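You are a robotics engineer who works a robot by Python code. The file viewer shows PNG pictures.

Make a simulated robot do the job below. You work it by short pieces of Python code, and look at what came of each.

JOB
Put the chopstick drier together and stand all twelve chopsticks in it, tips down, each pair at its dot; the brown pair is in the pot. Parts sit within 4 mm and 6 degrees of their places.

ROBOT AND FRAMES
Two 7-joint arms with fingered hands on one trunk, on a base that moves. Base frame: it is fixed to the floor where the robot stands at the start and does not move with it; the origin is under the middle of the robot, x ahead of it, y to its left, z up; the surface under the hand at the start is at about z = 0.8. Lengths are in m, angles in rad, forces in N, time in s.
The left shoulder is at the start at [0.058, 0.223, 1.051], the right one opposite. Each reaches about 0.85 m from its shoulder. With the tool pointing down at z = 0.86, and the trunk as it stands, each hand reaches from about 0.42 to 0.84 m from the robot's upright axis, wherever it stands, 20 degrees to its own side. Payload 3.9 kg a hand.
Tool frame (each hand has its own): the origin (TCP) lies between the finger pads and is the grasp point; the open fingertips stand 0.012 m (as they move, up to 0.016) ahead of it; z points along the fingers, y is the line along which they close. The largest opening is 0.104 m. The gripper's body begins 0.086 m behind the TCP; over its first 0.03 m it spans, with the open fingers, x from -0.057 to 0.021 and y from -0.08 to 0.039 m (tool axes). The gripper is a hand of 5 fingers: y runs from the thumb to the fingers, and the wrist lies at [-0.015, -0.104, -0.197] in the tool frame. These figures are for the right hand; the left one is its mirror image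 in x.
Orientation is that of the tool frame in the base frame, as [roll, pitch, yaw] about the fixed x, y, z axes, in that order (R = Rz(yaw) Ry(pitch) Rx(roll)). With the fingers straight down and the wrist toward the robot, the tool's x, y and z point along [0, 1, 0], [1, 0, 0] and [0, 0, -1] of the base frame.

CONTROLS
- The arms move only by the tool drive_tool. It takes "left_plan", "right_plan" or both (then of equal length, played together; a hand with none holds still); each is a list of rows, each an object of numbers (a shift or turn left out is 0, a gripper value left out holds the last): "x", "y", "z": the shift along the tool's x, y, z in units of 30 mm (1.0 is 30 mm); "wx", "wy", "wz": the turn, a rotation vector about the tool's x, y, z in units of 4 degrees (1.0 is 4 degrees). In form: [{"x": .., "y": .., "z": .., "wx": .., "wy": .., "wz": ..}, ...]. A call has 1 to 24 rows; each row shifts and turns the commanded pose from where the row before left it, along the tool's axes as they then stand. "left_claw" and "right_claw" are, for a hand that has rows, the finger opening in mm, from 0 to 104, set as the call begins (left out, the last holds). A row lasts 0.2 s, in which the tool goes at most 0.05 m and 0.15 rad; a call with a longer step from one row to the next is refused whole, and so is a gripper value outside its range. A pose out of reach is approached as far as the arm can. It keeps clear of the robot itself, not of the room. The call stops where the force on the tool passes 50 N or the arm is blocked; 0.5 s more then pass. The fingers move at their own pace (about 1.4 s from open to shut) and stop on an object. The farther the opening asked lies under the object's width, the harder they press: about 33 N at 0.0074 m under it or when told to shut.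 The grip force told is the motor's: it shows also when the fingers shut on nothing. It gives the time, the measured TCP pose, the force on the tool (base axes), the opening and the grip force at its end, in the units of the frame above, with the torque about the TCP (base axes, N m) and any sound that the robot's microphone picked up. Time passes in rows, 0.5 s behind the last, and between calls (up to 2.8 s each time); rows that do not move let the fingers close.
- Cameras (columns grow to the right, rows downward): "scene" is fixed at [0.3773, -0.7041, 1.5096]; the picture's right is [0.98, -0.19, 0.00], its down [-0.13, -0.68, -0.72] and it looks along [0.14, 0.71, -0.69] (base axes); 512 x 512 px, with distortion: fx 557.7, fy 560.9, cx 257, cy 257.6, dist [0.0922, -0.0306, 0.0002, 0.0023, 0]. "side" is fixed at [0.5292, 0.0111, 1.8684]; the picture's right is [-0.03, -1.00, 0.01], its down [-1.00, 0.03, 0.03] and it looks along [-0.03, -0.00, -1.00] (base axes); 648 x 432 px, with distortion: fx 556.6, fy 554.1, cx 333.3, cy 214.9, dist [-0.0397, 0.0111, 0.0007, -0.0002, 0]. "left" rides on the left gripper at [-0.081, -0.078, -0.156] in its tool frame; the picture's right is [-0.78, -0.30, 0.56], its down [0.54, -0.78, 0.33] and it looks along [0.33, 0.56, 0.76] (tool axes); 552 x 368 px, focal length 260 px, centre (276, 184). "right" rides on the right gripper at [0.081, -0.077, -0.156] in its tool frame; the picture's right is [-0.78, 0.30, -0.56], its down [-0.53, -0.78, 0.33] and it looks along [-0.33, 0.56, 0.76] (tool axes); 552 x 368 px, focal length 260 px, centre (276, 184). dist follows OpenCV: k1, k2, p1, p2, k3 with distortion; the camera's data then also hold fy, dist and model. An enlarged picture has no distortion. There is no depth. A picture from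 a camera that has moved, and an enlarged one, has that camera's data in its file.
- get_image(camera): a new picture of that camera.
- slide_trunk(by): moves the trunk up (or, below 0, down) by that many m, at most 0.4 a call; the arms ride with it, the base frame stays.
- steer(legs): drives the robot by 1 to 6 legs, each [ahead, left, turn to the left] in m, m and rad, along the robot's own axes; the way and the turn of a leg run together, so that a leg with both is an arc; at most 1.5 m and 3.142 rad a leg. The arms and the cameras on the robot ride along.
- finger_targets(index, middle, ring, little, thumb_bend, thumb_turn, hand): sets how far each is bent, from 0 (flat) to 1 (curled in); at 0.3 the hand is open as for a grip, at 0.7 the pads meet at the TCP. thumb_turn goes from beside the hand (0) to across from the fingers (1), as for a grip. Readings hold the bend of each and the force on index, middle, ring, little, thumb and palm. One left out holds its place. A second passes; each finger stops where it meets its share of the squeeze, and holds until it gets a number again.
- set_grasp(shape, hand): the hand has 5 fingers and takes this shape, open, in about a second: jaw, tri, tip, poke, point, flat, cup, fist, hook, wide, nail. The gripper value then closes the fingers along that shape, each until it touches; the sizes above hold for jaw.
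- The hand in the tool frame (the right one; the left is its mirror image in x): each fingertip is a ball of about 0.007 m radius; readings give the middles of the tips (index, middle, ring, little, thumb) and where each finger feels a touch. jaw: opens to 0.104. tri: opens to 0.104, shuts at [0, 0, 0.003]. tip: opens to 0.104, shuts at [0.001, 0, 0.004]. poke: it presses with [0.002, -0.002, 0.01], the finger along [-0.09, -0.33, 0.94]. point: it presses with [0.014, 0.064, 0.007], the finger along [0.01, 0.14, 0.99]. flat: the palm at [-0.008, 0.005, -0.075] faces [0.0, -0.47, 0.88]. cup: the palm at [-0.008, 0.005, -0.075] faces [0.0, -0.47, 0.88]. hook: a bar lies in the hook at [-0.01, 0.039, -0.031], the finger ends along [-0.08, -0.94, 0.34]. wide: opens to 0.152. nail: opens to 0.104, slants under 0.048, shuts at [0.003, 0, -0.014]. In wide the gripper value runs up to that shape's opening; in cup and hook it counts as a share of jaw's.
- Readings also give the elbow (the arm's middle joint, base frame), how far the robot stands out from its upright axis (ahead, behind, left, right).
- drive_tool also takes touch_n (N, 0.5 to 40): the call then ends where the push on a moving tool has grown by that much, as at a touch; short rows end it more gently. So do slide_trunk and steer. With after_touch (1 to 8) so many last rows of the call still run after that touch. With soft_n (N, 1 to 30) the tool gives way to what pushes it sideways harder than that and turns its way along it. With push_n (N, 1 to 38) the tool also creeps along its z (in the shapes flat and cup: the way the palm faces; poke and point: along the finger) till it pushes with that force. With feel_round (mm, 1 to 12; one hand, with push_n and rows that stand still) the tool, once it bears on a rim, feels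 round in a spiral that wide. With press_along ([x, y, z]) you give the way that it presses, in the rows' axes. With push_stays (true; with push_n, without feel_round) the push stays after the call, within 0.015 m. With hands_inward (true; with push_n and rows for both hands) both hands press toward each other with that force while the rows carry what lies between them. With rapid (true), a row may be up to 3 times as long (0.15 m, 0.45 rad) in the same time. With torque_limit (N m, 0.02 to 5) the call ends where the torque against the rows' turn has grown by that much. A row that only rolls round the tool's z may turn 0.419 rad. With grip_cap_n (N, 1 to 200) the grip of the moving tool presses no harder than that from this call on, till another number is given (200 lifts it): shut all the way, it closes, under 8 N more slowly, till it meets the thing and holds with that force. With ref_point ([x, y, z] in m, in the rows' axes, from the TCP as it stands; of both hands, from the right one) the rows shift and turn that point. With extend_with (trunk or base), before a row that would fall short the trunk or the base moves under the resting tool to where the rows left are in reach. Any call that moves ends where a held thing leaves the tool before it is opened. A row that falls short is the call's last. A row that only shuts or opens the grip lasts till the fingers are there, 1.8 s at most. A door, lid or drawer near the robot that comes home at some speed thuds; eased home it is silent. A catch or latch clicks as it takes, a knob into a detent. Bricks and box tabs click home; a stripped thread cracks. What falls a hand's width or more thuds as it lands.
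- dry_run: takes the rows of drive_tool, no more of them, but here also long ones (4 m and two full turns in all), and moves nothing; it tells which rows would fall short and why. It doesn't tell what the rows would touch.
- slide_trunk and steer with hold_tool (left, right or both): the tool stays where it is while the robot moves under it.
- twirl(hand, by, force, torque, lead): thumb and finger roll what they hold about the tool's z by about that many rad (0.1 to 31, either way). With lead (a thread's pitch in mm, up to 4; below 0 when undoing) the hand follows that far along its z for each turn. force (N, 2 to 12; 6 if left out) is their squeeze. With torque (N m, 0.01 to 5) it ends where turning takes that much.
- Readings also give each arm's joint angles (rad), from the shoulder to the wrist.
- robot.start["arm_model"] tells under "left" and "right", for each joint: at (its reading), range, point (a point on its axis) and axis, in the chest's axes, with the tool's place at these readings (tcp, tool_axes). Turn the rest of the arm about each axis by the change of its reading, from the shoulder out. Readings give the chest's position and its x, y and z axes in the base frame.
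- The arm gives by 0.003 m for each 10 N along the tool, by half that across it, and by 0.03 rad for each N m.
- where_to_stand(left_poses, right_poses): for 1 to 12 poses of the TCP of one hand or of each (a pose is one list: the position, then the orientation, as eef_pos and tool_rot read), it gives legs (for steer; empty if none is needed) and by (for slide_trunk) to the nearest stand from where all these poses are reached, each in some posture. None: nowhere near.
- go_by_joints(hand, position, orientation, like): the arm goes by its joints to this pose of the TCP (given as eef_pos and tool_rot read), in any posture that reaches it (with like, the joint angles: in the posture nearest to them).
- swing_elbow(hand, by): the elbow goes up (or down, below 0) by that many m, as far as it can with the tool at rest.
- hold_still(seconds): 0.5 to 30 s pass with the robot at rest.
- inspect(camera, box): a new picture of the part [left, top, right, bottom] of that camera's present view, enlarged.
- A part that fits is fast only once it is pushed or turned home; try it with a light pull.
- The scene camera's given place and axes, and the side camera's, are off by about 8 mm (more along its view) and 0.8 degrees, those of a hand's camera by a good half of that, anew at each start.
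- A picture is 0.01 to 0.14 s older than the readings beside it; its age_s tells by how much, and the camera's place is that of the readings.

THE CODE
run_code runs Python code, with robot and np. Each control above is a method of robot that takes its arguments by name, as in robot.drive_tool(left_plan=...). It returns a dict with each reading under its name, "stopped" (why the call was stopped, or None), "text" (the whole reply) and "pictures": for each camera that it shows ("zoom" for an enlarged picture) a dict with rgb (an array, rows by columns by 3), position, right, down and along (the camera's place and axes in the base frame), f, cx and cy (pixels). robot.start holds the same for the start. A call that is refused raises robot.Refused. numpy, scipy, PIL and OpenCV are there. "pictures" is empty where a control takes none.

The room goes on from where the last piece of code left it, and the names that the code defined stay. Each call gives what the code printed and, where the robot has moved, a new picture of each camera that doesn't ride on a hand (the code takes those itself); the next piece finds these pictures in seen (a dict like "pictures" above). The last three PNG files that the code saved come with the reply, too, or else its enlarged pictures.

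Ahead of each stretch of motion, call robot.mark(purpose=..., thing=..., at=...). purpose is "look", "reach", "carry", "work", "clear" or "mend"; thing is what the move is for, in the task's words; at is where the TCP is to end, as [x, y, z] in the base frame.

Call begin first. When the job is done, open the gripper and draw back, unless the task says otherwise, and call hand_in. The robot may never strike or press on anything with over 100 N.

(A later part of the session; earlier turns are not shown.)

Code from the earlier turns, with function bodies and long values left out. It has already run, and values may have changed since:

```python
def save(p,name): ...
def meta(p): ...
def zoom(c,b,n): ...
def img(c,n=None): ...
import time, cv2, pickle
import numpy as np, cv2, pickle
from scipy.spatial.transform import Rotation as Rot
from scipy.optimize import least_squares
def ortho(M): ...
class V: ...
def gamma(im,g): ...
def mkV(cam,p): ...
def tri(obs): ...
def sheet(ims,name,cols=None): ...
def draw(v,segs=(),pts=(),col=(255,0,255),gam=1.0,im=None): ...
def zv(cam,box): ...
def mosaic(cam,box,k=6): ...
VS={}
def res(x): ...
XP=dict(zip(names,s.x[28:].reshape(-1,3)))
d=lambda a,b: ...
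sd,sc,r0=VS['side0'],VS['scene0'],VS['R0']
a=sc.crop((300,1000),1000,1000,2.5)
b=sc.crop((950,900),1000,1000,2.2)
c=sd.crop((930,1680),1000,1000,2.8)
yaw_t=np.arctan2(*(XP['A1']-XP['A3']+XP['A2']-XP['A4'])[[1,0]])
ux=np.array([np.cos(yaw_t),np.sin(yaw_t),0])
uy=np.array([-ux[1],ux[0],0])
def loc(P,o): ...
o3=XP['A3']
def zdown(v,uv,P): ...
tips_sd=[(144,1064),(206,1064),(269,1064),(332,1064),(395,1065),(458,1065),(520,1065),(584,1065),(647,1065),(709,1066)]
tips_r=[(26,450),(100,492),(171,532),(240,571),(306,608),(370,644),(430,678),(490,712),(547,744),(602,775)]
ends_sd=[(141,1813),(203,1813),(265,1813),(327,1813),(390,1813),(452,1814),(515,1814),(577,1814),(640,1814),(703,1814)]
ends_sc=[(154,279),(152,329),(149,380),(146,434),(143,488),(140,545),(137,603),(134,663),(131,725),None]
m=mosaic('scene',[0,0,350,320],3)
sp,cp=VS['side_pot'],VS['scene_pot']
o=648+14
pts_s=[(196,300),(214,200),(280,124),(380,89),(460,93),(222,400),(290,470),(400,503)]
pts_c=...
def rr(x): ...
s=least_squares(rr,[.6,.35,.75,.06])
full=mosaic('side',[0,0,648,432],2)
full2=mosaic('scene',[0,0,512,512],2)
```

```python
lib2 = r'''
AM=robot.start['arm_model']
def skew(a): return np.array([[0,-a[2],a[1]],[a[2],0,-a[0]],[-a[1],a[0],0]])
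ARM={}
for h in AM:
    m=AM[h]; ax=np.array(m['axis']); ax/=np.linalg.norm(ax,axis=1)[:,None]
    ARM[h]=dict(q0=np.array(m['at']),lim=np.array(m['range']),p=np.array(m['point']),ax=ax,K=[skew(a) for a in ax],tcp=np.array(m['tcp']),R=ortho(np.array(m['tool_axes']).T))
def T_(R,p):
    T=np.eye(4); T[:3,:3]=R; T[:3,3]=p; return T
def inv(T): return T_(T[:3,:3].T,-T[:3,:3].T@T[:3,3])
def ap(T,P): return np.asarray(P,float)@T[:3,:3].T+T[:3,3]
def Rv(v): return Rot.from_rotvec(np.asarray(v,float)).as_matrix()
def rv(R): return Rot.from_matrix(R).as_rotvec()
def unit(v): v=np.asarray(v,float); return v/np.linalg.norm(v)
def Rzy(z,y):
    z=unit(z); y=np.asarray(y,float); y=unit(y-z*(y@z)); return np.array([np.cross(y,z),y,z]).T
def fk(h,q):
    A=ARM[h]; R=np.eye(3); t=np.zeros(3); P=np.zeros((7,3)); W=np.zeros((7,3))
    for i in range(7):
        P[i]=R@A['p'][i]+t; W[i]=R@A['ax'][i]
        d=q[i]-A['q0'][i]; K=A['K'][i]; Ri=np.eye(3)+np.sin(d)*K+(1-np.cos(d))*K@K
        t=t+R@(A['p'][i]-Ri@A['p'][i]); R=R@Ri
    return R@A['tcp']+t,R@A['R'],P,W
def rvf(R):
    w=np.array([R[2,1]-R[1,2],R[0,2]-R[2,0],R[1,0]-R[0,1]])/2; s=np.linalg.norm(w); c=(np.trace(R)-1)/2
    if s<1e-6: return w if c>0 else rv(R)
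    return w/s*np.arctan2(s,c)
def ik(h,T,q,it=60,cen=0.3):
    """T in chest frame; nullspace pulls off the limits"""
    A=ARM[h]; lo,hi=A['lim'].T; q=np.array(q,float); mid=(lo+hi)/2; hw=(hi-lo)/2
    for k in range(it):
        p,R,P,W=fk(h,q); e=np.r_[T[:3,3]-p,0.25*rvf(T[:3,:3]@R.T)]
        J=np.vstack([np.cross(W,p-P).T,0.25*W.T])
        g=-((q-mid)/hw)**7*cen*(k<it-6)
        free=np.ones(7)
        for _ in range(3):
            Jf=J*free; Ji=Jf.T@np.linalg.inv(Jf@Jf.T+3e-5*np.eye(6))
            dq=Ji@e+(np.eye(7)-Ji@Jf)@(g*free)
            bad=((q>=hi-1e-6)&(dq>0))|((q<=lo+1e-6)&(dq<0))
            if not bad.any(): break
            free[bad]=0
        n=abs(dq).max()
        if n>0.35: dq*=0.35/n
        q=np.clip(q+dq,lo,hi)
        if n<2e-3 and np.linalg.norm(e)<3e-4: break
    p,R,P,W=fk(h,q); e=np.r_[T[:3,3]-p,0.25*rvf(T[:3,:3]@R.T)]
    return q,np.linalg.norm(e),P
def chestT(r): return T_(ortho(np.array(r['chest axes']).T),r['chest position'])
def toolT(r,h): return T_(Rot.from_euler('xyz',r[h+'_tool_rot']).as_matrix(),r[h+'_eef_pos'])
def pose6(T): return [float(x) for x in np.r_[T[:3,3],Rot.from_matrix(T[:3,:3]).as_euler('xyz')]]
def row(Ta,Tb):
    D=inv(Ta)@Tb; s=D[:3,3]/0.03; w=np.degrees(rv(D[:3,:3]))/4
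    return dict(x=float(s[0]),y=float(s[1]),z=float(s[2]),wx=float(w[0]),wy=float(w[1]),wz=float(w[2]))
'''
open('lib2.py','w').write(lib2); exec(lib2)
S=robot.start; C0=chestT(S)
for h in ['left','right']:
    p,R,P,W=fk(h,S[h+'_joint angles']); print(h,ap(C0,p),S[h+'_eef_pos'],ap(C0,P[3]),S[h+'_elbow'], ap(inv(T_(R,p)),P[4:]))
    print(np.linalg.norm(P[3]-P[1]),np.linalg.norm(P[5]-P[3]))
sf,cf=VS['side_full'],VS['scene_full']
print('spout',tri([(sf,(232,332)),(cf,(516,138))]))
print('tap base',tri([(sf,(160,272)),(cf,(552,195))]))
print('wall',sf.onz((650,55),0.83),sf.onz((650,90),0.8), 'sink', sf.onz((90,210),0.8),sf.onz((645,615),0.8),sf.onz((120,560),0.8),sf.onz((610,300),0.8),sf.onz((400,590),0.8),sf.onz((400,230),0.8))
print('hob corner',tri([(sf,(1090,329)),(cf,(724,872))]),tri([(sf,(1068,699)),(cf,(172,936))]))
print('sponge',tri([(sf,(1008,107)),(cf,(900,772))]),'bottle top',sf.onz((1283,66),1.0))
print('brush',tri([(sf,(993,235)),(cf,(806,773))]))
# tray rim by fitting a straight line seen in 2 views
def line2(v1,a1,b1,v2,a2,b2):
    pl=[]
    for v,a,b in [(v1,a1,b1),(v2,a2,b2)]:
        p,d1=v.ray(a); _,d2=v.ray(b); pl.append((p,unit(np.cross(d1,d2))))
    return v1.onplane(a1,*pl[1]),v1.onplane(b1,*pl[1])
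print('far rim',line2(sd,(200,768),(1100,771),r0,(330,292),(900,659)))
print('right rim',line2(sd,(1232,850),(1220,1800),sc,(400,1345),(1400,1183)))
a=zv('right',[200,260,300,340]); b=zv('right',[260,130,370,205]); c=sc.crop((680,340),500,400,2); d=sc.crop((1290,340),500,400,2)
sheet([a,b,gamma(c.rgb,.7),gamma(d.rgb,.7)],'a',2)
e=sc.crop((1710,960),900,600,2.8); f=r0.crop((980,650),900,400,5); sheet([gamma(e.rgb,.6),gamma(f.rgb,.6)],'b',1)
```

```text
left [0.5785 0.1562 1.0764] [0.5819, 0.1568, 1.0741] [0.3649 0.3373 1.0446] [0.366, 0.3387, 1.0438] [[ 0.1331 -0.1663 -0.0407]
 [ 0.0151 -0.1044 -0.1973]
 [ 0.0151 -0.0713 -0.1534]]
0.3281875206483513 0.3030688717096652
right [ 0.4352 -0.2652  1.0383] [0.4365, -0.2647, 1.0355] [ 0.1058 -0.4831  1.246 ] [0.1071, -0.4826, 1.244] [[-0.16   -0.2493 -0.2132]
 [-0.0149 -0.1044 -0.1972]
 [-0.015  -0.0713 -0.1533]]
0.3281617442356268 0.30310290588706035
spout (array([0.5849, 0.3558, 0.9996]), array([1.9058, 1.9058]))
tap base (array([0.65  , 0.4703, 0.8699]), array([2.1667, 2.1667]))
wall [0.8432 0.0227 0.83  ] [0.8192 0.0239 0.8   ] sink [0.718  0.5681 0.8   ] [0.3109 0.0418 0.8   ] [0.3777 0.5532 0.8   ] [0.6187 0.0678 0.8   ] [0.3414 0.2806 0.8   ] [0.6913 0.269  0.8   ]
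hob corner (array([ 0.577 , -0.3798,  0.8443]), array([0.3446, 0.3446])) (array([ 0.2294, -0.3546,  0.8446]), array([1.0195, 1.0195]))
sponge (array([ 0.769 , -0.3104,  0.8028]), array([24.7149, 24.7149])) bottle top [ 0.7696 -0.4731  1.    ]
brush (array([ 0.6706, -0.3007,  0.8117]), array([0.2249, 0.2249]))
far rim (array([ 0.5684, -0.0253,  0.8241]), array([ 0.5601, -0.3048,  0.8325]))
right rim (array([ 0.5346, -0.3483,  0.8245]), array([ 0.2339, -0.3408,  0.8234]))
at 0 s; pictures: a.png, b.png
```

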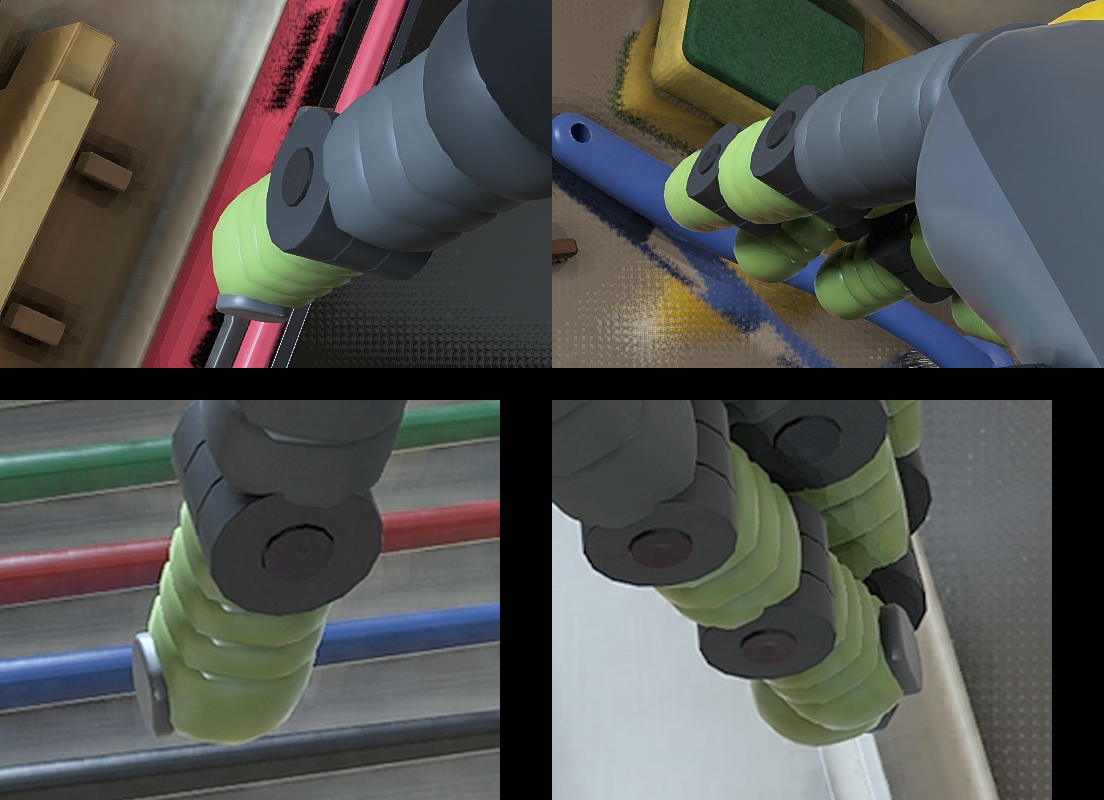

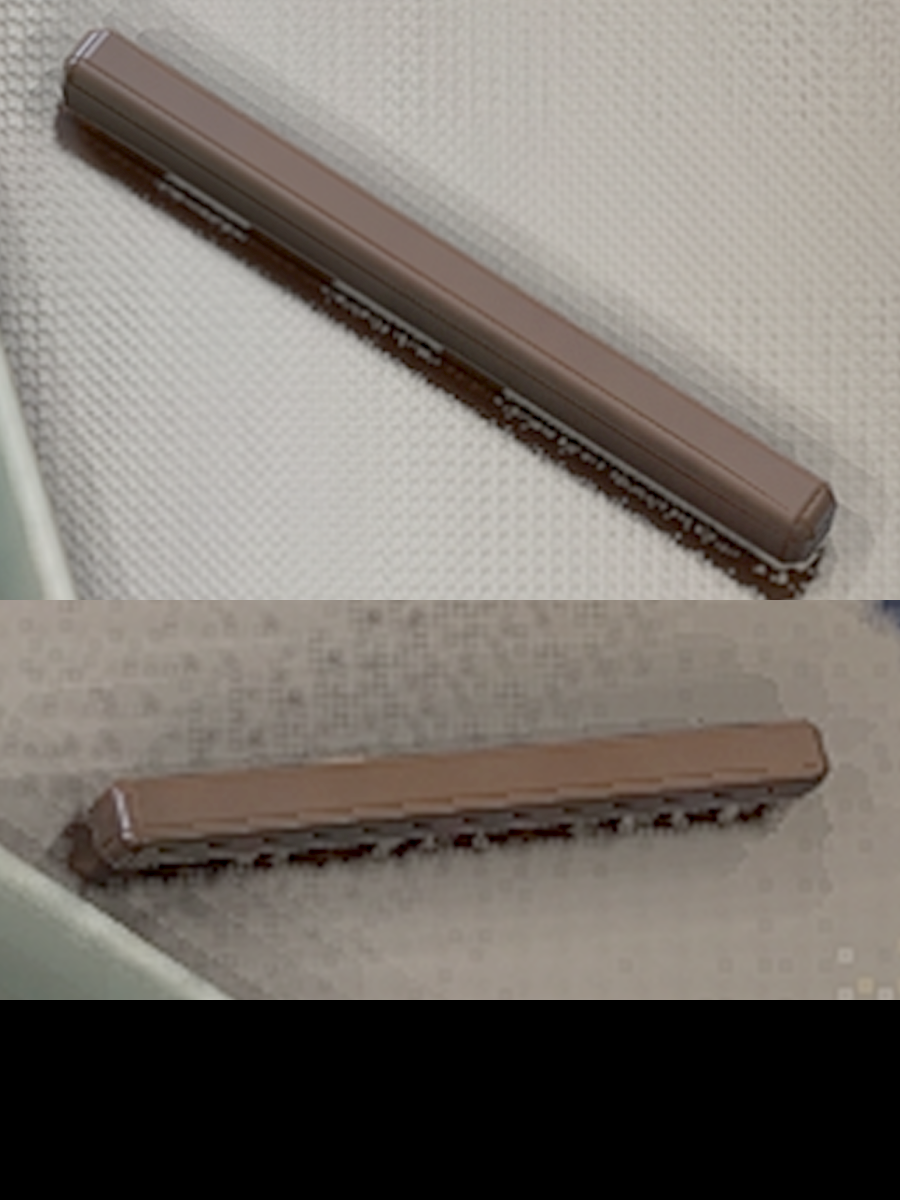

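```python
Bc=np.mean([XP[k] for k in ['B1','B2','B3','B4']],0)
bu=unit(XP['B3']-XP['B2']+XP['B4']-XP['B1']); bu[2]=0; bv=np.array([-bu[1],bu[0],0]); print(Bc,bu,bv)
def Bp(u,v,z): return np.array([*(Bc+u*bu+v*bv)[:2],z])
dn=np.array([0,0,-1.]); rad=np.radians
rng=np.random.default_rng(0)
def best(h,T,C,n=10):
    Tc=inv(C)@T; lo,hi=ARM[h]['lim'].T; out=[]
    for k in range(n):
        q0=ARM[h]['q0'] if k==0 else lo+(hi-lo)*rng.uniform(.1,.9,7)
        q,e,P=ik(h,Tc,q0,it=50)
        if e<1e-3: out.append((np.minimum(q-lo,hi-q).min(),q,ap(C,P)))
    return sorted(out,key=lambda o:-o[0])
K={}
for h,s in [('right',1),('left',-1)]:
    K[h,'drip pick']=T_(Rzy(dn,ux),[.498,-.075,.818]); K[h,'drip put']=T_(Rzy(dn,bv),Bp(0,-.027,.835))
    for th in [0,30]:
        t=rad(th)
        K[h,f'post pick {th}']=T_(Rzy(dn*np.cos(t)+ux*np.sin(t),s*uy),[.35,-.28,.84])
        for uu in [-.099,.099]:
            K[h,f'post put {th} {uu}']=T_(Rzy(bv*np.cos(t)+dn*np.sin(t),s*bu),Bp(uu,-.01,.90))
    K[h,'bar pick']=T_(Rzy(dn,s*uy),[.35,-.21,.835])
    K[h,'bar put palm up']=T_(Rzy(bv,dn),Bp(0,0,.957))
    K[h,'stick pick L']=T_(Rzy(dn,s*uy),[.27,0,.82]); K[h,'stick pick R']=T_(Rzy(dn,s*uy),[.27,-.18,.82])
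    for yw in [0,30]:
        z=Rv([0,0,s*rad(yw)])@bv
        for zz in [1.03,1.19]:
            K[h,f'stick put {yw} {zz}']=T_(Rzy(z,s*np.cross(z,-dn)),Bp(0,0,zz))
    K[h,'peg put']=T_(Rzy(dn,s*bu),Bp(0,-.05,.97)); K[h,'peg put2']=T_(Rzy(dn,-s*bu),Bp(0,-.05,.97))
t0=time.time()
for (h,n),T in K.items():
    o=best(h,T,C0,6)
    w=robot.where_to_stand(**{h+'_poses':[pose6(T)]})
    print(h,n,'wrist',ap(T,[0.015*(1 if h=='left' else -1),-.104,-.197]).round(2),(round(o[0][0],2),o[0][1].round(1)) if o else None,'|',w.get('legs'),w.get('by'))
print(time.time()-t0, w['text'])
```

```text
[ 0.6831 -0.1181  0.8267] [-0.4776 -0.8786  0.    ] [ 0.8786 -0.4776  0.    ]
right drip pick wrist [ 0.39 -0.09  1.01] (np.float64(0.05), array([ 0.7, -0.1, -0.4,  2. , -0.2, -2. ,  0.3])) | [] 0.0
right drip put wrist [ 0.56 -0.07  1.03] (np.float64(0.65), array([ 1.9,  0.3, -1.8,  1.3, -2.1,  1.4, -1.5])) | [] -0.1
right post pick 0 wrist [ 0.36 -0.38  1.04] (np.float64(0.4), array([-0.4,  1.8,  0.5,  2.1,  2.2, -1. , -1.1])) | [] 0.0
solution.py:74: UserWarning: Gimbal lock detected. Setting third angle to zero since it is not possible to uniquely determine all angles.
right post put 0 -0.099 wrist [0.6  0.16 0.88] None | [[0.0, 0.0, 0.524]] -0.1
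right post put 0 0.099 wrist [ 0.5  -0.01  0.88] (np.float64(0.22), array([ 0.8, -0.2, -0.5,  1.3, -1.5, -1.7,  2.8])) | [] -0.1
right post pick 30 wrist [ 0.26 -0.38  1.02] (np.float64(0.09), array([-0.2,  1. ,  0.5,  2.4,  1.6, -1.2, -1.2])) | [] 0.0
right post put 30 -0.099 wrist [0.61 0.15 0.99] None | [[0.0, 0.0, 0.524]] -0.1
right post put 30 0.099 wrist [ 0.52 -0.02  0.99] (np.float64(0.1), array([ 0.9, -0.3, -0.3,  1.4, -1.3, -1.8,  2.3])) | [] 0.0
right bar pick wrist [ 0.36 -0.31  1.03] (np.float64(0.3), array([ 1.5,  1.3, -1.4,  2.2,  1.9, -1.1, -0.8])) | [] 0.0
right bar put palm up wrist [ 0.52 -0.01  1.06] (np.float64(0.55), array([ 2. ,  0.2, -1.9,  1.4, -2.2,  1.5,  1.8])) | [] 0.0
right stick pick L wrist [ 0.28 -0.1   1.02] (np.float64(0.08), array([ 1.5,  0.6, -1.5,  2.4,  1.2, -1.1,  0.3])) | [] 0.0
right stick pick R wrist [ 0.28 -0.28  1.02] (np.float64(0.0), array([ 1.7,  1.4, -1.7,  2.5,  1.8, -0.9, -0.6])) | [] 0.0
right stick put 0 1.03 wrist [0.56 0.07 1.02] (np.float64(0.07), array([ 1.2, -0.3, -0.5,  0.9,  1.8,  1.8, -0.4])) | [[0.0, 0.0, 0.262]] -0.1
right stick put 0 1.19 wrist [0.56 0.07 1.18] (np.float64(0.06), array([ 1.6, -0.3, -0.5,  0.8, -1.2, -1.8,  2.5])) | [[0.0, 0.075, 0.0], [0.0, 0.0, 0.262]] 0.0
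right stick put 30 1.03 wrist [ 0.48 -0.02  1.02] (np.float64(0.31), array([ 1. , -0.1, -0.6,  1.6, -1. , -1.4,  2.4])) | [] 0.0
right stick put 30 1.19 wrist [ 0.48 -0.02  1.18] (np.float64(0.38), array([ 2.4,  0.2, -2.2,  1.5, -2.4,  1.6,  0.3])) | [] 0.0
right peg put wrist [0.68 0.   1.17] None | [[0.0, 0.0, 1.047]] 0.0
right peg put2 wrist [ 0.6  -0.19  1.17] (np.float64(0.61), array([ 1.7,  0.4, -1.1,  1.1,  1.6, -1.4, -0.4])) | [[0.0, 0.0, 0.262]] 0.0
left drip pick wrist [ 0.39 -0.06  1.01] (np.float64(0.5), array([ 1.7,  0.1, -1.7,  1.7,  0.9, -1.5,  1.6])) | [] 0.0
left drip put wrist [ 0.58 -0.04  1.03] (np.float64(0.37), array([ 1.7, -0. , -1.6,  0.9,  1.2, -1. ,  0.6])) | [[0.0, 0.0, -0.262]] -0.1
left post pick 0 wrist [ 0.37 -0.18  1.04] (np.float64(0.16), array([ 1.6, -0.2, -1.5,  1.4,  1.4, -1. ,  0. ])) | [] 0.0
left post put 0 -0.099 wrist [ 0.5  -0.02  0.88] (np.float64(0.29), array([ 0.9, -0.1, -0.7,  1.3,  2.2,  0.9, -0.4])) | [] -0.1
left post put 0 0.099 wrist [ 0.4  -0.2   0.88] (np.float64(0.01), array([ 1. , -0.4, -1.2,  1. ,  2.2,  1.4, -0.1])) | [[0.0, 0.0, -0.262]] -0.1
left post pick 30 wrist [ 0.27 -0.17  1.02] (np.float64(0.12), array([ 1.5, -0.3, -1.5,  1.7,  0.7, -1.2,  0.3])) | [] 0.0
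left post put 30 -0.099 wrist [ 0.52 -0.03  0.99] (np.float64(0.32), array([ 1.1, -0.1, -0.8,  1.3, -0.3, -1.4,  2.2])) | [] -0.1
left post put 30 0.099 wrist [ 0.42 -0.21  0.99] (np.float64(0.0), array([ 1.3, -0.4, -1.2,  1. , -0.2, -1.6,  2.6])) | [[0.0, 0.0, -0.262]] -0.1
left bar pick wrist [ 0.37 -0.11  1.03] (np.float64(0.36), array([ 1.5, -0. , -1.4,  1.7,  1.3, -1.1,  0.1])) | [] 0.0
left bar put palm up wrist [ 0.5  -0.04  1.06] (np.float64(0.52), array([ 1.8,  0.1, -1.6,  1.4, -2.2,  0.9,  1. ])) | [] -0.1
left stick pick L wrist [0.29 0.1  1.02] (np.float64(0.1), array([ 1.9,  0.6, -1.9,  2.4, -1.8,  0.7, -2.8])) | [] 0.0
left stick pick R wrist [ 0.29 -0.08  1.02] (np.float64(0.42), array([ 1.7,  0. , -1.7,  2. ,  1.2, -0.9,  0.5])) | [] 0.0
left stick put 0 1.03 wrist [ 0.46 -0.12  1.02] (np.float64(0.18), array([ 2.1, -0.2, -2.2,  1.3, -2.6,  1.4,  0.5])) | [] -0.1
left stick put 0 1.19 wrist [ 0.46 -0.12  1.18] (np.float64(0.24), array([ 2.3, -0.2, -2. ,  1.2, -2.4,  1.3,  0.2])) | [[0.0, 0.0, -0.262]] 0.0
left stick put 30 1.03 wrist [ 0.49 -0.    1.02] (np.float64(0.31), array([ 1. , -0.1, -0.6,  1.5, -0.2, -0.8,  2.1])) | [] 0.0
left stick put 30 1.19 wrist [ 0.49 -0.    1.18] (np.float64(0.36), array([ 2.4,  0.1, -2.2,  1.4,  0.4, -0.7, -2.6])) | [] 0.0
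left peg put wrist [ 0.58 -0.18  1.17] None | [[0.0, 0.0, -1.047]] 0.0
left peg put2 wrist [ 0.7  -0.01  1.17] None | [[0.0, 0.0, -1.047]] 0.0
19.39115619659424 legs: [[0.0, 0.0, -1.047]]
by: 0.0
at 0 s; pictures: scene, side
```

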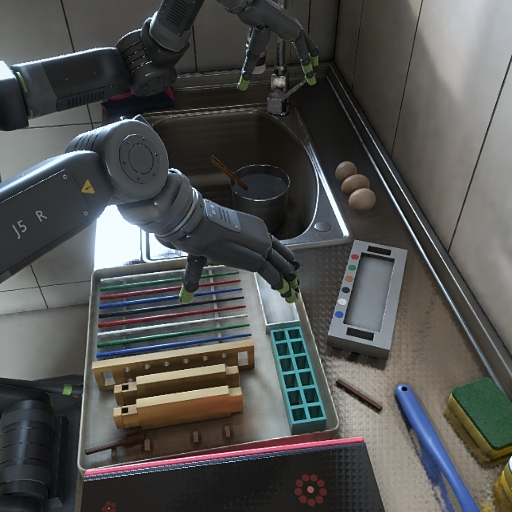

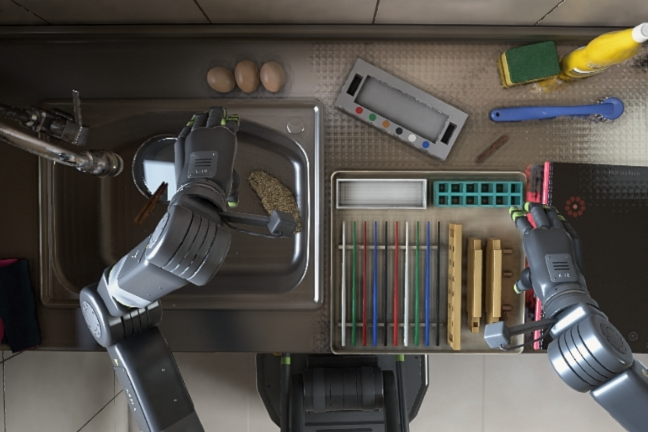

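```python
import warnings; warnings.filterwarnings('ignore')
def wts(L=(),R=()):
    kw={}
    if len(L): kw['left_poses']=[pose6(T) for T in L]
    if len(R): kw['right_poses']=[pose6(T) for T in R]
    w=robot.where_to_stand(**kw); return w.get('legs'),w.get('by')
def stickR(h,az):
    s=1 if h=='right' else -1; z=np.array([np.cos(rad(az)),np.sin(rad(az)),0]); return Rzy(z,s*np.cross(z,-dn))
R_=[K['right',n] for n in ['drip pick','drip put','post pick 0','post pick 30','post put 0 0.099','post put 30 0.099','bar pick','bar put palm up']]
print('right assembly',wts(R=R_))
for uu in [-.099,.099]:
    for vv in [-.06,.06]:
        print('peg',uu,vv,wts(R=[T_(Rzy(dn,-bu),Bp(uu,vv,.97))]), 'tilt', wts(R=[T_(Rzy(dn*.87+bv*.5,-bu),Bp(uu,vv,.97))]))
print('left post',wts(L=[K['left',n] for n in ['post pick 0','post pick 30','post put 0 -0.099','post put 30 -0.099']]))
for h,azs in [('right',[0,15,30,45]),('left',[-45,-60,-75,-90])]:
    for az in azs:
        Ts=[T_(stickR(h,az),Bp(uu,vv,zz)) for uu,vv in [(-.07,.014),(.07,-.014)] for zz in [1.03,1.19]]+[K[h,'stick pick L'],K[h,'stick pick R']]
        print(h,az,wts(**{h[0].upper():Ts}))
print(cf.onz((165,790),0.2),cf.onz((165,790),0.3),cf.onz((133,775),0.3),sf.onz((800,718),0.3), tri([(cf,(133,775)),(sf,(800,718))]))
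```

```text
right assembly ([], -0.1)
peg -0.099 -0.06 ([[0.0, 0.0, 0.524]], 0.0) tilt ([[0.0, 0.0, 0.262]], 0.0)
peg -0.099 0.06 ([[0.0, 0.0, 1.047]], 0.0) tilt ([[0.0, 0.0, 0.524]], 0.0)
peg 0.099 -0.06 ([], 0.0) tilt ([], 0.0)
peg 0.099 0.06 ([[0.0, 0.0, 0.524]], 0.0) tilt ([], -0.1)
left post ([], -0.1)
right 0 ([[0.0, 0.225, 0.0]], 0.0)
right 15 ([], 0.0)
right 30 ([], 0.0)
right 45 ([], 0.0)
left -45 ([], 0.0)
left -60 ([], 0.0)
left -75 ([[0.0, 0.075, 0.0], [0.0, 0.0, -0.262]], 0.0)
left -90 ([[0.0, 0.15, 0.0], [0.0, 0.0, -0.524]], 0.0)
[0.0724 0.2007 0.2   ] [0.0955 0.1312 0.3   ] [0.0554 0.1613 0.3   ] [ 0.0568 -0.1641  0.3   ] (array([ 0.1653, -0.1201,  0.689 ]), array([6.897, 6.897]))
at 0 s; pictures: scene, side
```

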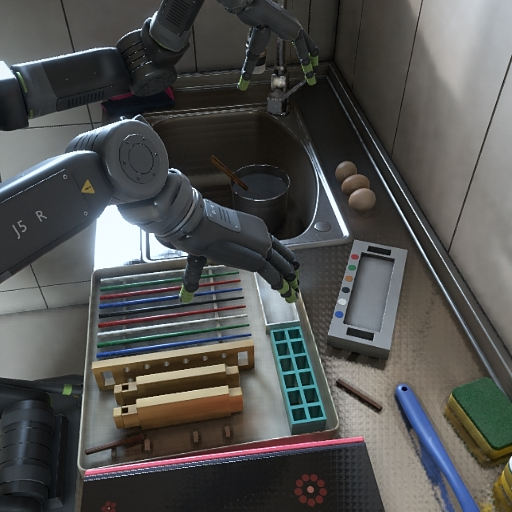

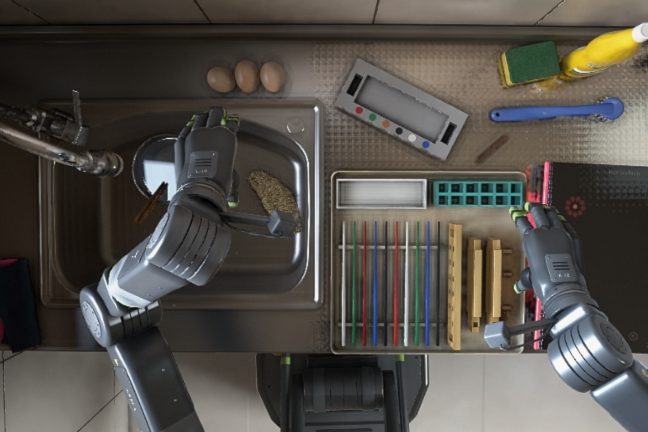

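```python
def sh(T,dy,dx=0): 
    T=T.copy(); T[1,3]-=dy; T[0,3]-=dx; return T
Q={n:K['right',n] for n in ['drip pick','drip put','post pick 0','post pick 30','post put 30 0.099','post put 30 -0.099','post put 0 -0.099','bar put palm up','stick pick L','stick pick R']}
for uu in [-.099,.099]:
    Q[f'peg dn {uu}']=T_(Rzy(dn,-bu),Bp(uu,-.05,.97)); Q[f'peg tilt {uu}']=T_(Rzy(dn*.94+bv*.34,-bu),Bp(uu,-.05,.97)); Q[f'peg palmup {uu}']=T_(Rzy(-bu,dn),Bp(uu,-.05,.97))
for az in [-10,15]:
    Q[f'stick {az} lo']=T_(stickR('right',az),Bp(-.07,.014,1.03)); Q[f'stick {az} hi']=T_(stickR('right',az),Bp(-.07,.014,1.19))
Q['peg2 pick A']=T_(Rzy(dn,uy),[.24,-.31,.83]); Q['peg2 pick B']=T_(Rzy(dn,-uy),[.28,-.31,.83])
for n,T in Q.items():
    o=[]
    for dy in [0,.1,.2,.3]:
        l,b=wts(R=[sh(T,dy)]); o.append(f'{b:+.1f}' if l==[] else ' no ')
    print(f'{n:22s}',o)
```

```text
drip pick              ['+0.0', '+0.0', '+0.0', '+0.0']
drip put               ['-0.1', '+0.0', '+0.0', '-0.1']
post pick 0            ['+0.0', '+0.0', '+0.0', ' no ']
post pick 30           ['+0.0', '+0.0', '+0.0', '+0.0']
post put 30 0.099      ['+0.0', '+0.0', '+0.0', '+0.0']
post put 30 -0.099     [' no ', ' no ', ' no ', ' no ']
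post put 0 -0.099      [' no ', ' no ', ' no ', '-0.1']
bar put palm up        ['+0.0', '+0.0', '+0.0', '+0.0']
stick pick L           ['+0.0', '+0.1', '+0.0', '+0.0']
stick pick R           ['+0.0', '+0.0', '+0.0', '+0.0']
peg dn -0.099          [' no ', ' no ', ' no ', ' no ']
peg tilt -0.099        [' no ', ' no ', ' no ', ' no ']
peg palmup -0.099      ['-0.1', '-0.1', ' no ', ' no ']
peg dn 0.099           ['+0.0', ' no ', ' no ', ' no ']
peg tilt 0.099         ['+0.0', '+0.0', '+0.0', ' no ']
peg palmup 0.099       ['+0.0', '+0.0', ' no ', ' no ']
stick -10 lo           [' no ', '-0.1', '+0.0', '+0.0']
stick -10 hi           [' no ', ' no ', ' no ', '+0.0']
stick 15 lo            ['+0.0', '+0.0', '+0.0', '+0.0']
stick 15 hi            [' no ', '+0.0', '+0.0', '+0.0']
peg2 pick A            ['+0.0', '+0.0', '+0.0', ' no ']
peg2 pick B            ['+0.1', '+0.1', '+0.0', '+0.0']
at 0 s; pictures: scene, side
```

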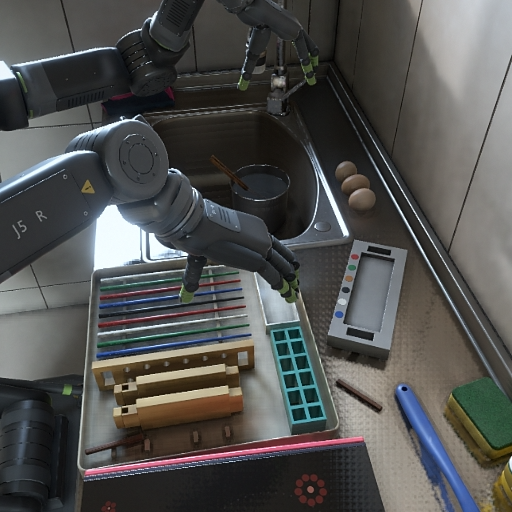

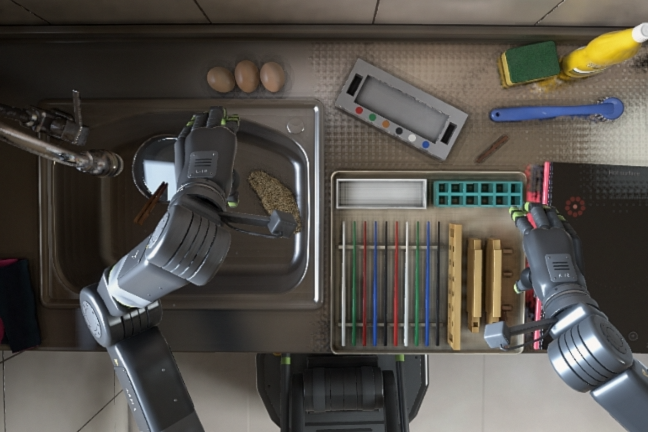

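```python
ST=robot.start
def dry(h,Ts,T0=None,show=True):
    T=toolT(ST,h) if T0 is None else T0; rows=[]
    for t in Ts: rows.append(row(T,t)); T=t
    r=robot.dry_run(**{h+'_plan':rows})
    if show: print(r['text'])
    return r
def up(T,d): T=T.copy(); T[2,3]+=d; return T
r=dry('right',[up(Q['drip pick'],.06),Q['drip pick'],up(Q['drip pick'],.06),up(Q['drip put'],.05),Q['drip put']]); print(r.keys())
dry('right',[up(Q['peg dn -0.099'],0)])
dry('right',[up(Q['peg palmup -0.099'],0)])
dry('right',[up(Q['post pick 30'],.06),Q['post pick 30'],up(Q['post pick 30'],.12),up(Q['post put 30 0.099'],.05),Q['post put 30 0.099']])
dry('right',[K['right','bar pick'],up(K['right','bar pick'],.15),up(Q['bar put palm up'],.05),Q['bar put palm up']])
dry('left',[up(K['left','post pick 30'],.1),K['left','post pick 30'],up(K['left','post pick 30'],.12),up(K['left','post put 30 -0.099'],.05),K['left','post put 30 -0.099']])
for n in ['peg dn -0.099','peg tilt -0.099','peg palmup -0.099','post put 30 -0.099']:
    for dy in [0,.1,.2]:
        o=best('right',sh(Q[n],dy),C0,8); print(n,dy,(round(o[0][0],2),o[0][1].round(2),o[0][2][3]) if o else None)
```

```text
right hand would fall short: row 1, 2, 3, 4, 5 (row 1: joint 1, 2 at its end (1 is at the shoulder); short by 0.006 m and 0.0 rad; another posture of the arm reaches the last pose; with extend_with the robot looks for a place from which the rows are in reach)
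right fingertips at the last pose, as now bent (base frame): [[0.713, -0.127, 0.834], [0.705, -0.142, 0.833], [0.697, -0.157, 0.837], [0.688, -0.169, 0.856], [0.607, -0.076, 0.835]]
dict_keys(['stopped', 'text', 'right hand would fall short', 'right fingertips at the last pose, as now bent (base frame)', 'pictures'])
right hand would fall short: row 1 (row 1: joint 2 at its end (1 is at the shoulder); short by 0.12 m and 0.349 rad; another posture of the arm reaches the last pose; with extend_with the robot looks for a place from which the rows are in reach)
right fingertips at the last pose, as now bent (base frame): [[0.708, 0.047, 0.97], [0.724, 0.04, 0.969], [0.739, 0.032, 0.973], [0.751, 0.023, 0.992], [0.658, -0.058, 0.97]]
right hand would fall short: row 1 (row 1: joint 1, 2 at its end (1 is at the shoulder); short by 0.034 m and 0.209 rad; another posture of the arm reaches the last pose; with extend_with the robot looks for a place from which the rows are in reach)
right fingertips at the last pose, as now bent (base frame): [[0.693, -0.007, 0.915], [0.678, 0.002, 0.914], [0.661, 0.007, 0.914], [0.639, -0.003, 0.916], [0.687, -0.005, 1.032]]
every row is in reach
right fingertips at the last pose, as now bent (base frame): [[0.604, -0.253, 0.906], [0.597, -0.25, 0.89], [0.586, -0.245, 0.878], [0.566, -0.231, 0.874], [0.656, -0.149, 0.901]]
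right hand would fall short: row 3, 4 (row 3: joint 2 at its end (1 is at the shoulder); short by 0.167 m and 0.89 rad; another posture of the arm reaches the last pose; with extend_with the robot looks for a place from which the rows are in reach)
right fingertips at the last pose, as now bent (base frame): [[0.682, -0.124, 0.901], [0.691, -0.11, 0.9], [0.696, -0.093, 0.9], [0.686, -0.071, 0.902], [0.684, -0.119, 1.018]]
every row is in reach
left fingertips at the last pose, as now bent (base frame): [[0.752, 0.023, 0.905], [0.746, 0.027, 0.89], [0.736, 0.034, 0.877], [0.714, 0.043, 0.874], [0.693, -0.078, 0.9]]
peg dn -0.099 0 (np.float64(0.48), array([ 2.  ,  0.08, -1.82,  0.58, -0.86,  1.13,  2.49]), array([ 0.3754, -0.23  ,  1.1315]))
peg dn -0.099 0.1 (np.float64(0.58), array([ 1.75,  0.27, -1.01,  0.72,  1.54, -1.43, -0.65]), array([ 0.3777, -0.2933,  1.0662]))
peg dn -0.099 0.2 (np.float64(0.52), array([ 1.78,  0.41, -1.05,  0.66,  1.64, -1.49, -0.83]), array([ 0.3639, -0.339 ,  1.0723]))
peg tilt -0.099 0 (np.float64(0.56), array([ 1.68,  0.16, -1.02,  1.06,  1.12, -1.29, -0.4 ]), array([ 0.3834, -0.26  ,  1.0406]))
peg tilt -0.099 0.1 (np.float64(0.68), array([ 1.63,  0.38, -0.96,  1.18,  1.2 , -1.33, -0.51]), array([ 0.3669, -0.3303,  1.0282]))
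peg tilt -0.099 0.2 (np.float64(0.64), array([ 1.58,  0.54, -0.86,  1.18,  1.28, -1.37, -0.69]), array([ 0.3441, -0.3803,  1.0193]))
peg palmup -0.099 0 (np.float64(0.73), array([ 1.32,  0.33, -0.71,  1.31, -1.85,  1.23, -0.41]), array([ 0.3505, -0.3177,  0.9371]))
peg palmup -0.099 0.1 (np.float64(1.01), array([ 1.55,  0.68, -1.16,  1.31, -1.32,  1.  , -0.59]), array([ 0.3199, -0.4159,  1.0081]))
peg palmup -0.099 0.2 (np.float64(0.73), array([ 1.63,  0.84, -1.3 ,  1.2 ,  2.1 , -1.05,  2.27]), array([ 0.2901, -0.4543,  1.0319]))
post put 30 -0.099 0 None
post put 30 -0.099 0.1 (np.float64(0.12), array([ 1.73, -0.28, -2.06,  0.42, -2.23,  1.76, -0.03]), array([ 0.3674, -0.1169,  1.0378]))
post put 30 -0.099 0.2 (np.float64(0.16), array([ 1.19, -0.24, -0.21,  0.88, -1.11, -1.68,  2.48]), array([ 0.3386, -0.1425,  0.9024]))
at 0 s; pictures: scene, side
```

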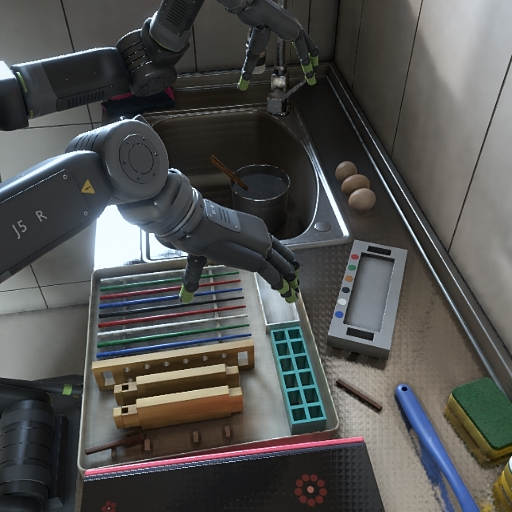

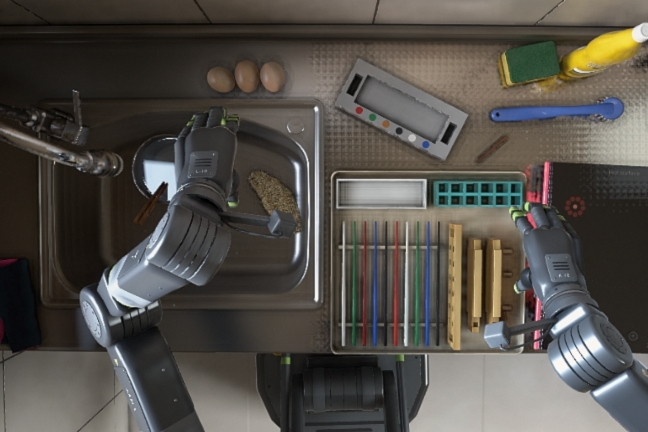

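```python
lib3 = r'''
ST=dict(robot.start)
def upd(r,show=None):
    for k,v in r.items():
        if k not in ('pictures',): ST[k]=v
    if r.get('stopped'): print('STOPPED:',r['stopped'])
    for h in ([show] if isinstance(show,str) else (show or [])):
        print(f"t={ST['time']} {h} p={ST[h+'_eef_pos']} F={ST[h+'_force']} M={ST[h+'_wrist_torque']} open={ST[h+'_opening']} grip={ST[h+'_grasp_force']} ff={ST[h+'_finger forces']} q={np.round(ST[h+'_joint angles'],2).tolist()}")
    for k in r:
        if 'sound' in k or 'hear' in k: print(k,r[k])
    return r
def cur(h): return toolT(ST,h)
def up(T,d): T=T.copy(); T[2,3]+=d; return T
def mv(T,d): T=T.copy(); T[:3,3]+=np.asarray(d,float); return T
def lerp(A,B,s): return T_(A[:3,:3]@Rv(s*rv(A[:3,:3].T@B[:3,:3])),A[:3,3]*(1-s)+B[:3,3]*s)
def tdiff(A,B): return np.linalg.norm(A[:3,3]-B[:3,3]),np.linalg.norm(rv(A[:3,:3].T@B[:3,:3]))
def dense(Ts,blend=0.03):
    """polyline through poses with rounded corners"""
    L=lambda A,B: max(tdiff(A,B)[0],tdiff(A,B)[1]/3,1e-9)
    out=[Ts[0]]
    def line(B):
        A=out[-1]; n=max(1,int(L(A,B)/0.002))
        for k in range(1,n+1): out.append(lerp(A,B,k/n))
    for i in range(1,len(Ts)-1):
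        A,B,C=Ts[i-1],Ts[i],Ts[i+1]; b=blend[i-1] if hasattr(blend,'__len__') else blend
        if b<=0: line(B); continue
        a=lerp(B,A,min(.5,b/L(A,B))); c=lerp(B,C,min(.5,b/L(B,C))); line(a)
        for s in np.linspace(0,1,21)[1:]: out.append(lerp(lerp(a,B,s),lerp(B,c,s),s))
    line(Ts[-1]); return out
def timed(Ts,v=0.044,w=0.135,blend=0.03,ease=(1,1)):
    D=dense(Ts,blend); d=np.array([tdiff(a,b) for a,b in zip(D[:-1],D[1:])])
    s=np.r_[0,np.cumsum(np.maximum(np.maximum(d[:,0]/v,d[:,1]/w),1e-9))]
    a=[.35,.7][:2*ease[0]]; b=[.7,.4,.15][:3*ease[1]]
    n=int(np.ceil(s[-1]-sum(a)-sum(b)))
    st=np.array(a+[1]*n+b) if n>=0 else np.array([1.]*max(1,int(np.ceil(s[-1]*1.5))))
    out=[]
    for x in np.cumsum(st)/st.sum()*s[-1]:
        i=min(np.searchsorted(s,x,'right')-1,len(D)-2); out.append(lerp(D[i],D[i+1],min(1,(x-s[i])/(s[i+1]-s[i]))))
    return out
def rows_of(T0,Ts):
    o=[]
    for t in Ts: o.append(row(T0,t)); T0=t
    return o
def dry(h,Ts,show=True):
    r=robot.dry_run(**{h+'_plan':rows_of(cur(h),Ts)}); txt=r['text'].split('\n')[0]
    if show: print('dry:',txt)
    return 'every row is in reach' in r['text']
def move(h,Ts,claw=None,v=0.044,w=0.135,blend=0.03,ease=(1,1),still=0,check=True,show=True,**kw):
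    if not isinstance(Ts,list): Ts=[Ts]
    P=timed([cur(h)]+Ts,v,w,blend,ease); P+= [P[-1]]*still
    if check:
        k=int(np.ceil(len(P)/24)); sub=P[::-1][::k][::-1]
        if not dry(h,sub,False): dry(h,sub); raise RuntimeError('would fall short')
    nc=int(np.ceil(len(P)/24))
    for part in np.array_split(np.arange(len(P)),nc):
        a={h+'_plan':rows_of(cur(h),[P[i] for i in part])}
        if claw is not None and part[0]==0: a[h+'_claw']=float(claw)
        r=upd(robot.drive_tool(**a,**kw),h if show and (part[-1]==len(P)-1) else None)
        if r.get('stopped'): 
            upd(r,h); break
    e=tdiff(cur(h),Ts[-1])
    if show: print('  rows',len(P),'err mm',((cur(h)[:3,3]-Ts[-1][:3,3])*1000).round(1),'deg',np.degrees(rv(cur(h)[:3,:3]@Ts[-1][:3,:3].T)).round(2))
    return r
def claw(h,mm,n=1,**kw):
    return upd(robot.drive_tool(**{h+'_plan':[dict(x=0)]*n,h+'_claw':float(mm)},**kw),h)
def mark(p,thing,T): robot.mark(purpose=p,thing=thing,at=[float(x) for x in (T[:3,3] if np.ndim(T)==2 else T)])
def jpath(h,q0,q1,C,n=11):
    for s in np.linspace(0,1,n):
        q=np.array(q0)*(1-s)+np.array(q1)*s; p,R,P,W=fk(h,q); T=C@T_(R,p)
        print(round(s,1),'tcp',T[:3,3].round(3),'z',T[:3,2].round(2),'y',T[:3,1].round(2),'elb',ap(C,P[3]).round(2),'wr',ap(C,P[5]).round(2))
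def follow(h,q,Ts,C=None,show=True,T0=None):
    C=chestT(ST) if C is None else C; lo,hi=ARM[h]['lim'].T; q=np.array(q,float); Ci=inv(C)
    if T0 is None: p,R,_,_=fk(h,q); T0=C@T_(R,p)
    worst=9
    for T in Ts:
        d,a=tdiff(T0,T); n=max(1,int(max(d/.03,a/.1))); m=9; em=0
        for k in range(1,n+1):
            q,e,P=ik(h,Ci@lerp(T0,T,k/n),q,it=10,cen=0.1); m=min(m,np.minimum(q-lo,hi-q).min()); em=max(em,e)
        T0=T; worst=min(worst,m if em<2e-3 else -em)
        if show: print('  ',T[:3,3].round(3),'q',q.round(2),'margin',round(m,2),'err',round(em,4),'elbow',ap(C,P[3]).round(2))
    return q,worst
'''
open('lib3.py','w').write(lib3); exec(lib3)
Tpre=T_(Rzy(dn,ux),[.498,-.075,.93])
for seed in [[1.7,.3,-1.4,2,1.3,-1.5,1.0],[2.0,.5,-1.8,2,1.6,-1.5,1.0]]:
    q,e,P=ik('right',inv(C0)@up(Tpre,.1),seed); print(q,e)
jpath('right',ST['right_joint angles'],q,C0)
follow('right',q,[up(Q[n],.1) for n in ['drip pick','drip put']],C0)
```

```text
[ 2.2645  0.5452 -1.622   1.8847  1.4348 -1.5114  1.3695] 5.56650593440795e-06
[ 2.2833  0.5442 -1.6447  1.8847  1.446  -1.4942  1.3717] 5.2928086961535e-06
0.0 tcp [ 0.435 -0.265  1.038] z [ 0. -0. -1.] y [1. 0. 0.] elb [ 0.11 -0.48  1.25] wr [ 0.33 -0.28  1.24]
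0.1 tcp [ 0.433 -0.325  1.047] z [ 0.06  0.14 -0.99] y [ 0.98 -0.2   0.03] elb [ 0.07 -0.51  1.2 ] wr [ 0.32 -0.35  1.24]
0.2 tcp [ 0.431 -0.36   1.037] z [ 0.1   0.29 -0.95] y [ 0.95 -0.32 -0.  ] elb [ 0.05 -0.54  1.15] wr [ 0.31 -0.4   1.22]
0.3 tcp [ 0.437 -0.365  1.018] z [ 0.11  0.44 -0.89] y [ 0.93 -0.37 -0.07] elb [ 0.05 -0.55  1.1 ] wr [ 0.31 -0.43  1.19]
0.4 tcp [ 0.452 -0.342  1.   ] z [ 0.08  0.55 -0.83] y [ 0.93 -0.34 -0.13] elb [ 0.08 -0.55  1.05] wr [ 0.33 -0.43  1.17]
0.5 tcp [ 0.471 -0.297  0.991] z [ 0.02  0.62 -0.78] y [ 0.95 -0.26 -0.18] elb [ 0.13 -0.54  1.02] wr [ 0.36 -0.4   1.16]
0.6 tcp [ 0.486 -0.238  0.991] z [-0.06  0.63 -0.78] y [ 0.96 -0.16 -0.21] elb [ 0.18 -0.52  1.02] wr [ 0.39 -0.36  1.16]
0.7 tcp [ 0.493 -0.177  0.998] z [-0.13  0.56 -0.82] y [ 0.98 -0.07 -0.21] elb [ 0.24 -0.5   1.04] wr [ 0.41 -0.29  1.17]
0.8 tcp [ 0.494 -0.125  1.007] z [-0.15  0.43 -0.89] y [ 0.98 -0.02 -0.18] elb [ 0.28 -0.46  1.08] wr [ 0.42 -0.22  1.19]
0.9 tcp [ 0.493 -0.089  1.016] z [-0.11  0.23 -0.97] y [ 0.99 -0.   -0.11] elb [ 0.3  -0.42  1.14] wr [ 0.41 -0.15  1.21]
1.0 tcp [ 0.498 -0.075  1.03 ] z [ 0.  0. -1.] y [ 1.   -0.03  0.  ] elb [ 0.31 -0.38  1.2 ] wr [ 0.39 -0.09  1.23]
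   [ 0.498 -0.075  0.918] q [ 2.11  0.56 -1.77  2.03  1.2  -1.39  1.55] margin 0.49 err 0.0 elbow [ 0.33 -0.38  1.15]
   [ 0.659 -0.105  0.935] q [ 2.03  0.29 -1.79  1.26  1.23 -1.45  1.48] margin 0.55 err 0.0 elbow [ 0.36 -0.3   1.14]
at 0 s; pictures: none, as the robot has not moved
```

```python
mark('reach','drip tray',[.498,-.075,.822])
T=up(Tpre,.1); p6=pose6(T)
r=upd(robot.go_by_joints(hand='right',position=p6[:3],orientation=p6[3:],like=[2.0,0.45,-1.35,1.88,1.25,-1.65,1.3]),'right')
print(r['text'][:1500])
def hv(cam,k=3,box=(0,0,552,368)):
    v=mosaic(cam,list(box),k); v.T=cur(cam).copy(); return v
VS['R1']=hv('right',3,(0,0,370,368)); VS['R1'].save('a')
r=upd(robot.slide_trunk(by=-0.1),['right','left']); print(r['text'])
VS['R2']=hv('right',3); VS['R2'].save('b')
```

```text
t=5.3 right p=[0.4982, -0.0742, 1.0301] F=[0.4, 0.5, -0.4] M=[-0.02, 0.01, 0.01] open=0.1036 grip=0.1 ff=[0.0, 0.0, 0.0, 0.1, 0.1, 0.0] q=[2.0, 0.52, -1.3, 1.9, 1.27, -1.76, 1.32]
time: 5.3
left_eef_pos: [0.581, 0.1585, 1.0735]
left_tool_rot: [-3.137, 0.001, 1.572]
left_force: [-0.3, -1.0, -0.1]
left_wrist_torque: [-0.03, 0.01, 0.0]
left_opening: 0.1037
left_grasp_force: 0.1
left_shape: jaw
left_bend: [0.3, 0.3, 0.3, 0.3, 0.3, 0.97]
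left_finger forces: [0.1, 0.0, 0.0, 0.0, 0.0, 0.0]
left_fingertips: [[-0.0054, 0.0576, 0.0025], [0.0107, 0.0589, 0.0045], [0.0284, 0.0595, 0.0006], [0.0431, 0.0573, -0.0187], [0.0, -0.0599, 0.0021]]
left_joint angles: [1.665, 0.398, -0.674, 1.567, 0.833, -2.014, 0.688]
left_elbow: [0.3661, 0.3378, 1.0443]
right_eef_pos: [0.4982, -0.0742, 1.0301]
right_tool_rot: [3.141, -0.004, 1.541]
right_force: [0.4, 0.5, -0.4]
right_wrist_torque: [-0.02, 0.01, 0.01]
right_opening: 0.1036
right_grasp_force: 0.1
right_shape: jaw
right_bend: [0.3, 0.3, 0.3, 0.3, 0.3, 0.97]
right_finger forces: [0.0, 0.0, 0.0, 0.1, 0.1, 0.0]
right_fingertips: [[0.0062, 0.058, 0.0028], [-0.0111, 0.0588, 0.0034], [-0.0278, 0.059, 0.0002], [-0.0434, 0.0574, -0.0188], [-0.0001, -0.0591, 0.0022]]
right_joint angles: [2.0, 0.524, -1.295, 1.895, 1.272, -1.758, 1.325]
right_elbow: [0.3364, -0.3688, 1.1344]
trunk travel left (down, up): [-0.175, 0.216]
robot x, y, heading: [-0.0002, -0.0, -0.005]
stands out: [0.657, 0.423, 0.417, 0.439]
chest position: [0.02, -0.0001, 1.057]
chest axes: [[0.9857, 0.0, -0.1683], [0.0, 1.0, -0.0001], [0.1683, 0.0001, 0.9857]]
t=7.2 right p=[0.497, -0.0736, 0.9317] F=[-0.6, 0.3, 0.2] M=[0.0, -0.02, -0.04] open=0.1036 grip=0.0 ff=[0.1, 0.0, 0.1, 0.0, 0.1, 0.0] q=[2.08, 0.46, -1.04, 2.01, 1.27, -2.02, 1.39]
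t=7.2 left p=[0.5795, 0.159, 0.9774] F=[0.6, 0.0, 1.0] M=[0.02, -0.03, 0.01] open=0.1037 grip=0.1 ff=[0.1, 0.1, 0.0, 0.0, 0.0, 0.0] q=[1.99, 0.53, -0.82, 1.72, 1.09, -2.02, 0.89]
time: 7.2
left_eef_pos: [0.5795, 0.159, 0.9774]
left_tool_rot: [-3.14, 0.001, 1.572]
left_force: [0.6, 0.0, 1.0]
left_wrist_torque: [0.02, -0.03, 0.01]
left_opening: 0.1037
left_grasp_force: 0.1
left_shape: jaw
left_bend: [0.3, 0.3, 0.3, 0.3, 0.3, 0.97]
left_finger forces: [0.1, 0.1, 0.0, 0.0, 0.0, 0.0]
left_fingertips: [[-0.0054, 0.0576, 0.0025], [0.0107, 0.0589, 0.0045], [0.0284, 0.0595, 0.0006], [0.0431, 0.0573, -0.0187], [0.0, -0.0599, 0.0021]]
left_joint angles: [1.988, 0.527, -0.82, 1.717, 1.093, -2.019, 0.887]
left_elbow: [0.3958, 0.3754, 0.9628]
right_eef_pos: [0.497, -0.0736, 0.9317]
right_tool_rot: [-3.139, 0.003, 1.543]
right_force: [-0.6, 0.3, 0.2]
right_wrist_torque: [0.0, -0.02, -0.04]
right_opening: 0.1036
right_grasp_force: 0.0
right_shape: jaw
right_bend: [0.3, 0.3, 0.3, 0.3, 0.3, 0.97]
right_finger forces: [0.1, 0.0, 0.1, 0.0, 0.1, 0.0]
right_fingertips: [[0.0062, 0.058, 0.0028], [-0.0111, 0.0588, 0.0034], [-0.0278, 0.059, 0.0002], [-0.0434, 0.0574, -0.0188], [-0.0001, -0.0591, 0.0022]]
right_joint angles: [2.08, 0.463, -1.044, 2.012, 1.271, -2.021, 1.388]
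right_elbow: [0.4007, -0.3525, 0.9888]
trunk travel left (down, up): [-0.075, 0.316]
robot x, y, heading: [-0.0003, -0.0, -0.005]
stands out: [0.656, 0.451, 0.455, 0.427]
chest position: [0.0707, -0.0002, 0.9438]
chest axes: [[0.9385, -0.0001, -0.3453], [0.0, 1.0, -0.0003], [0.3453, 0.0003, 0.9385]]
at 7 s; pictures: scene, side, a.png, b.png
```

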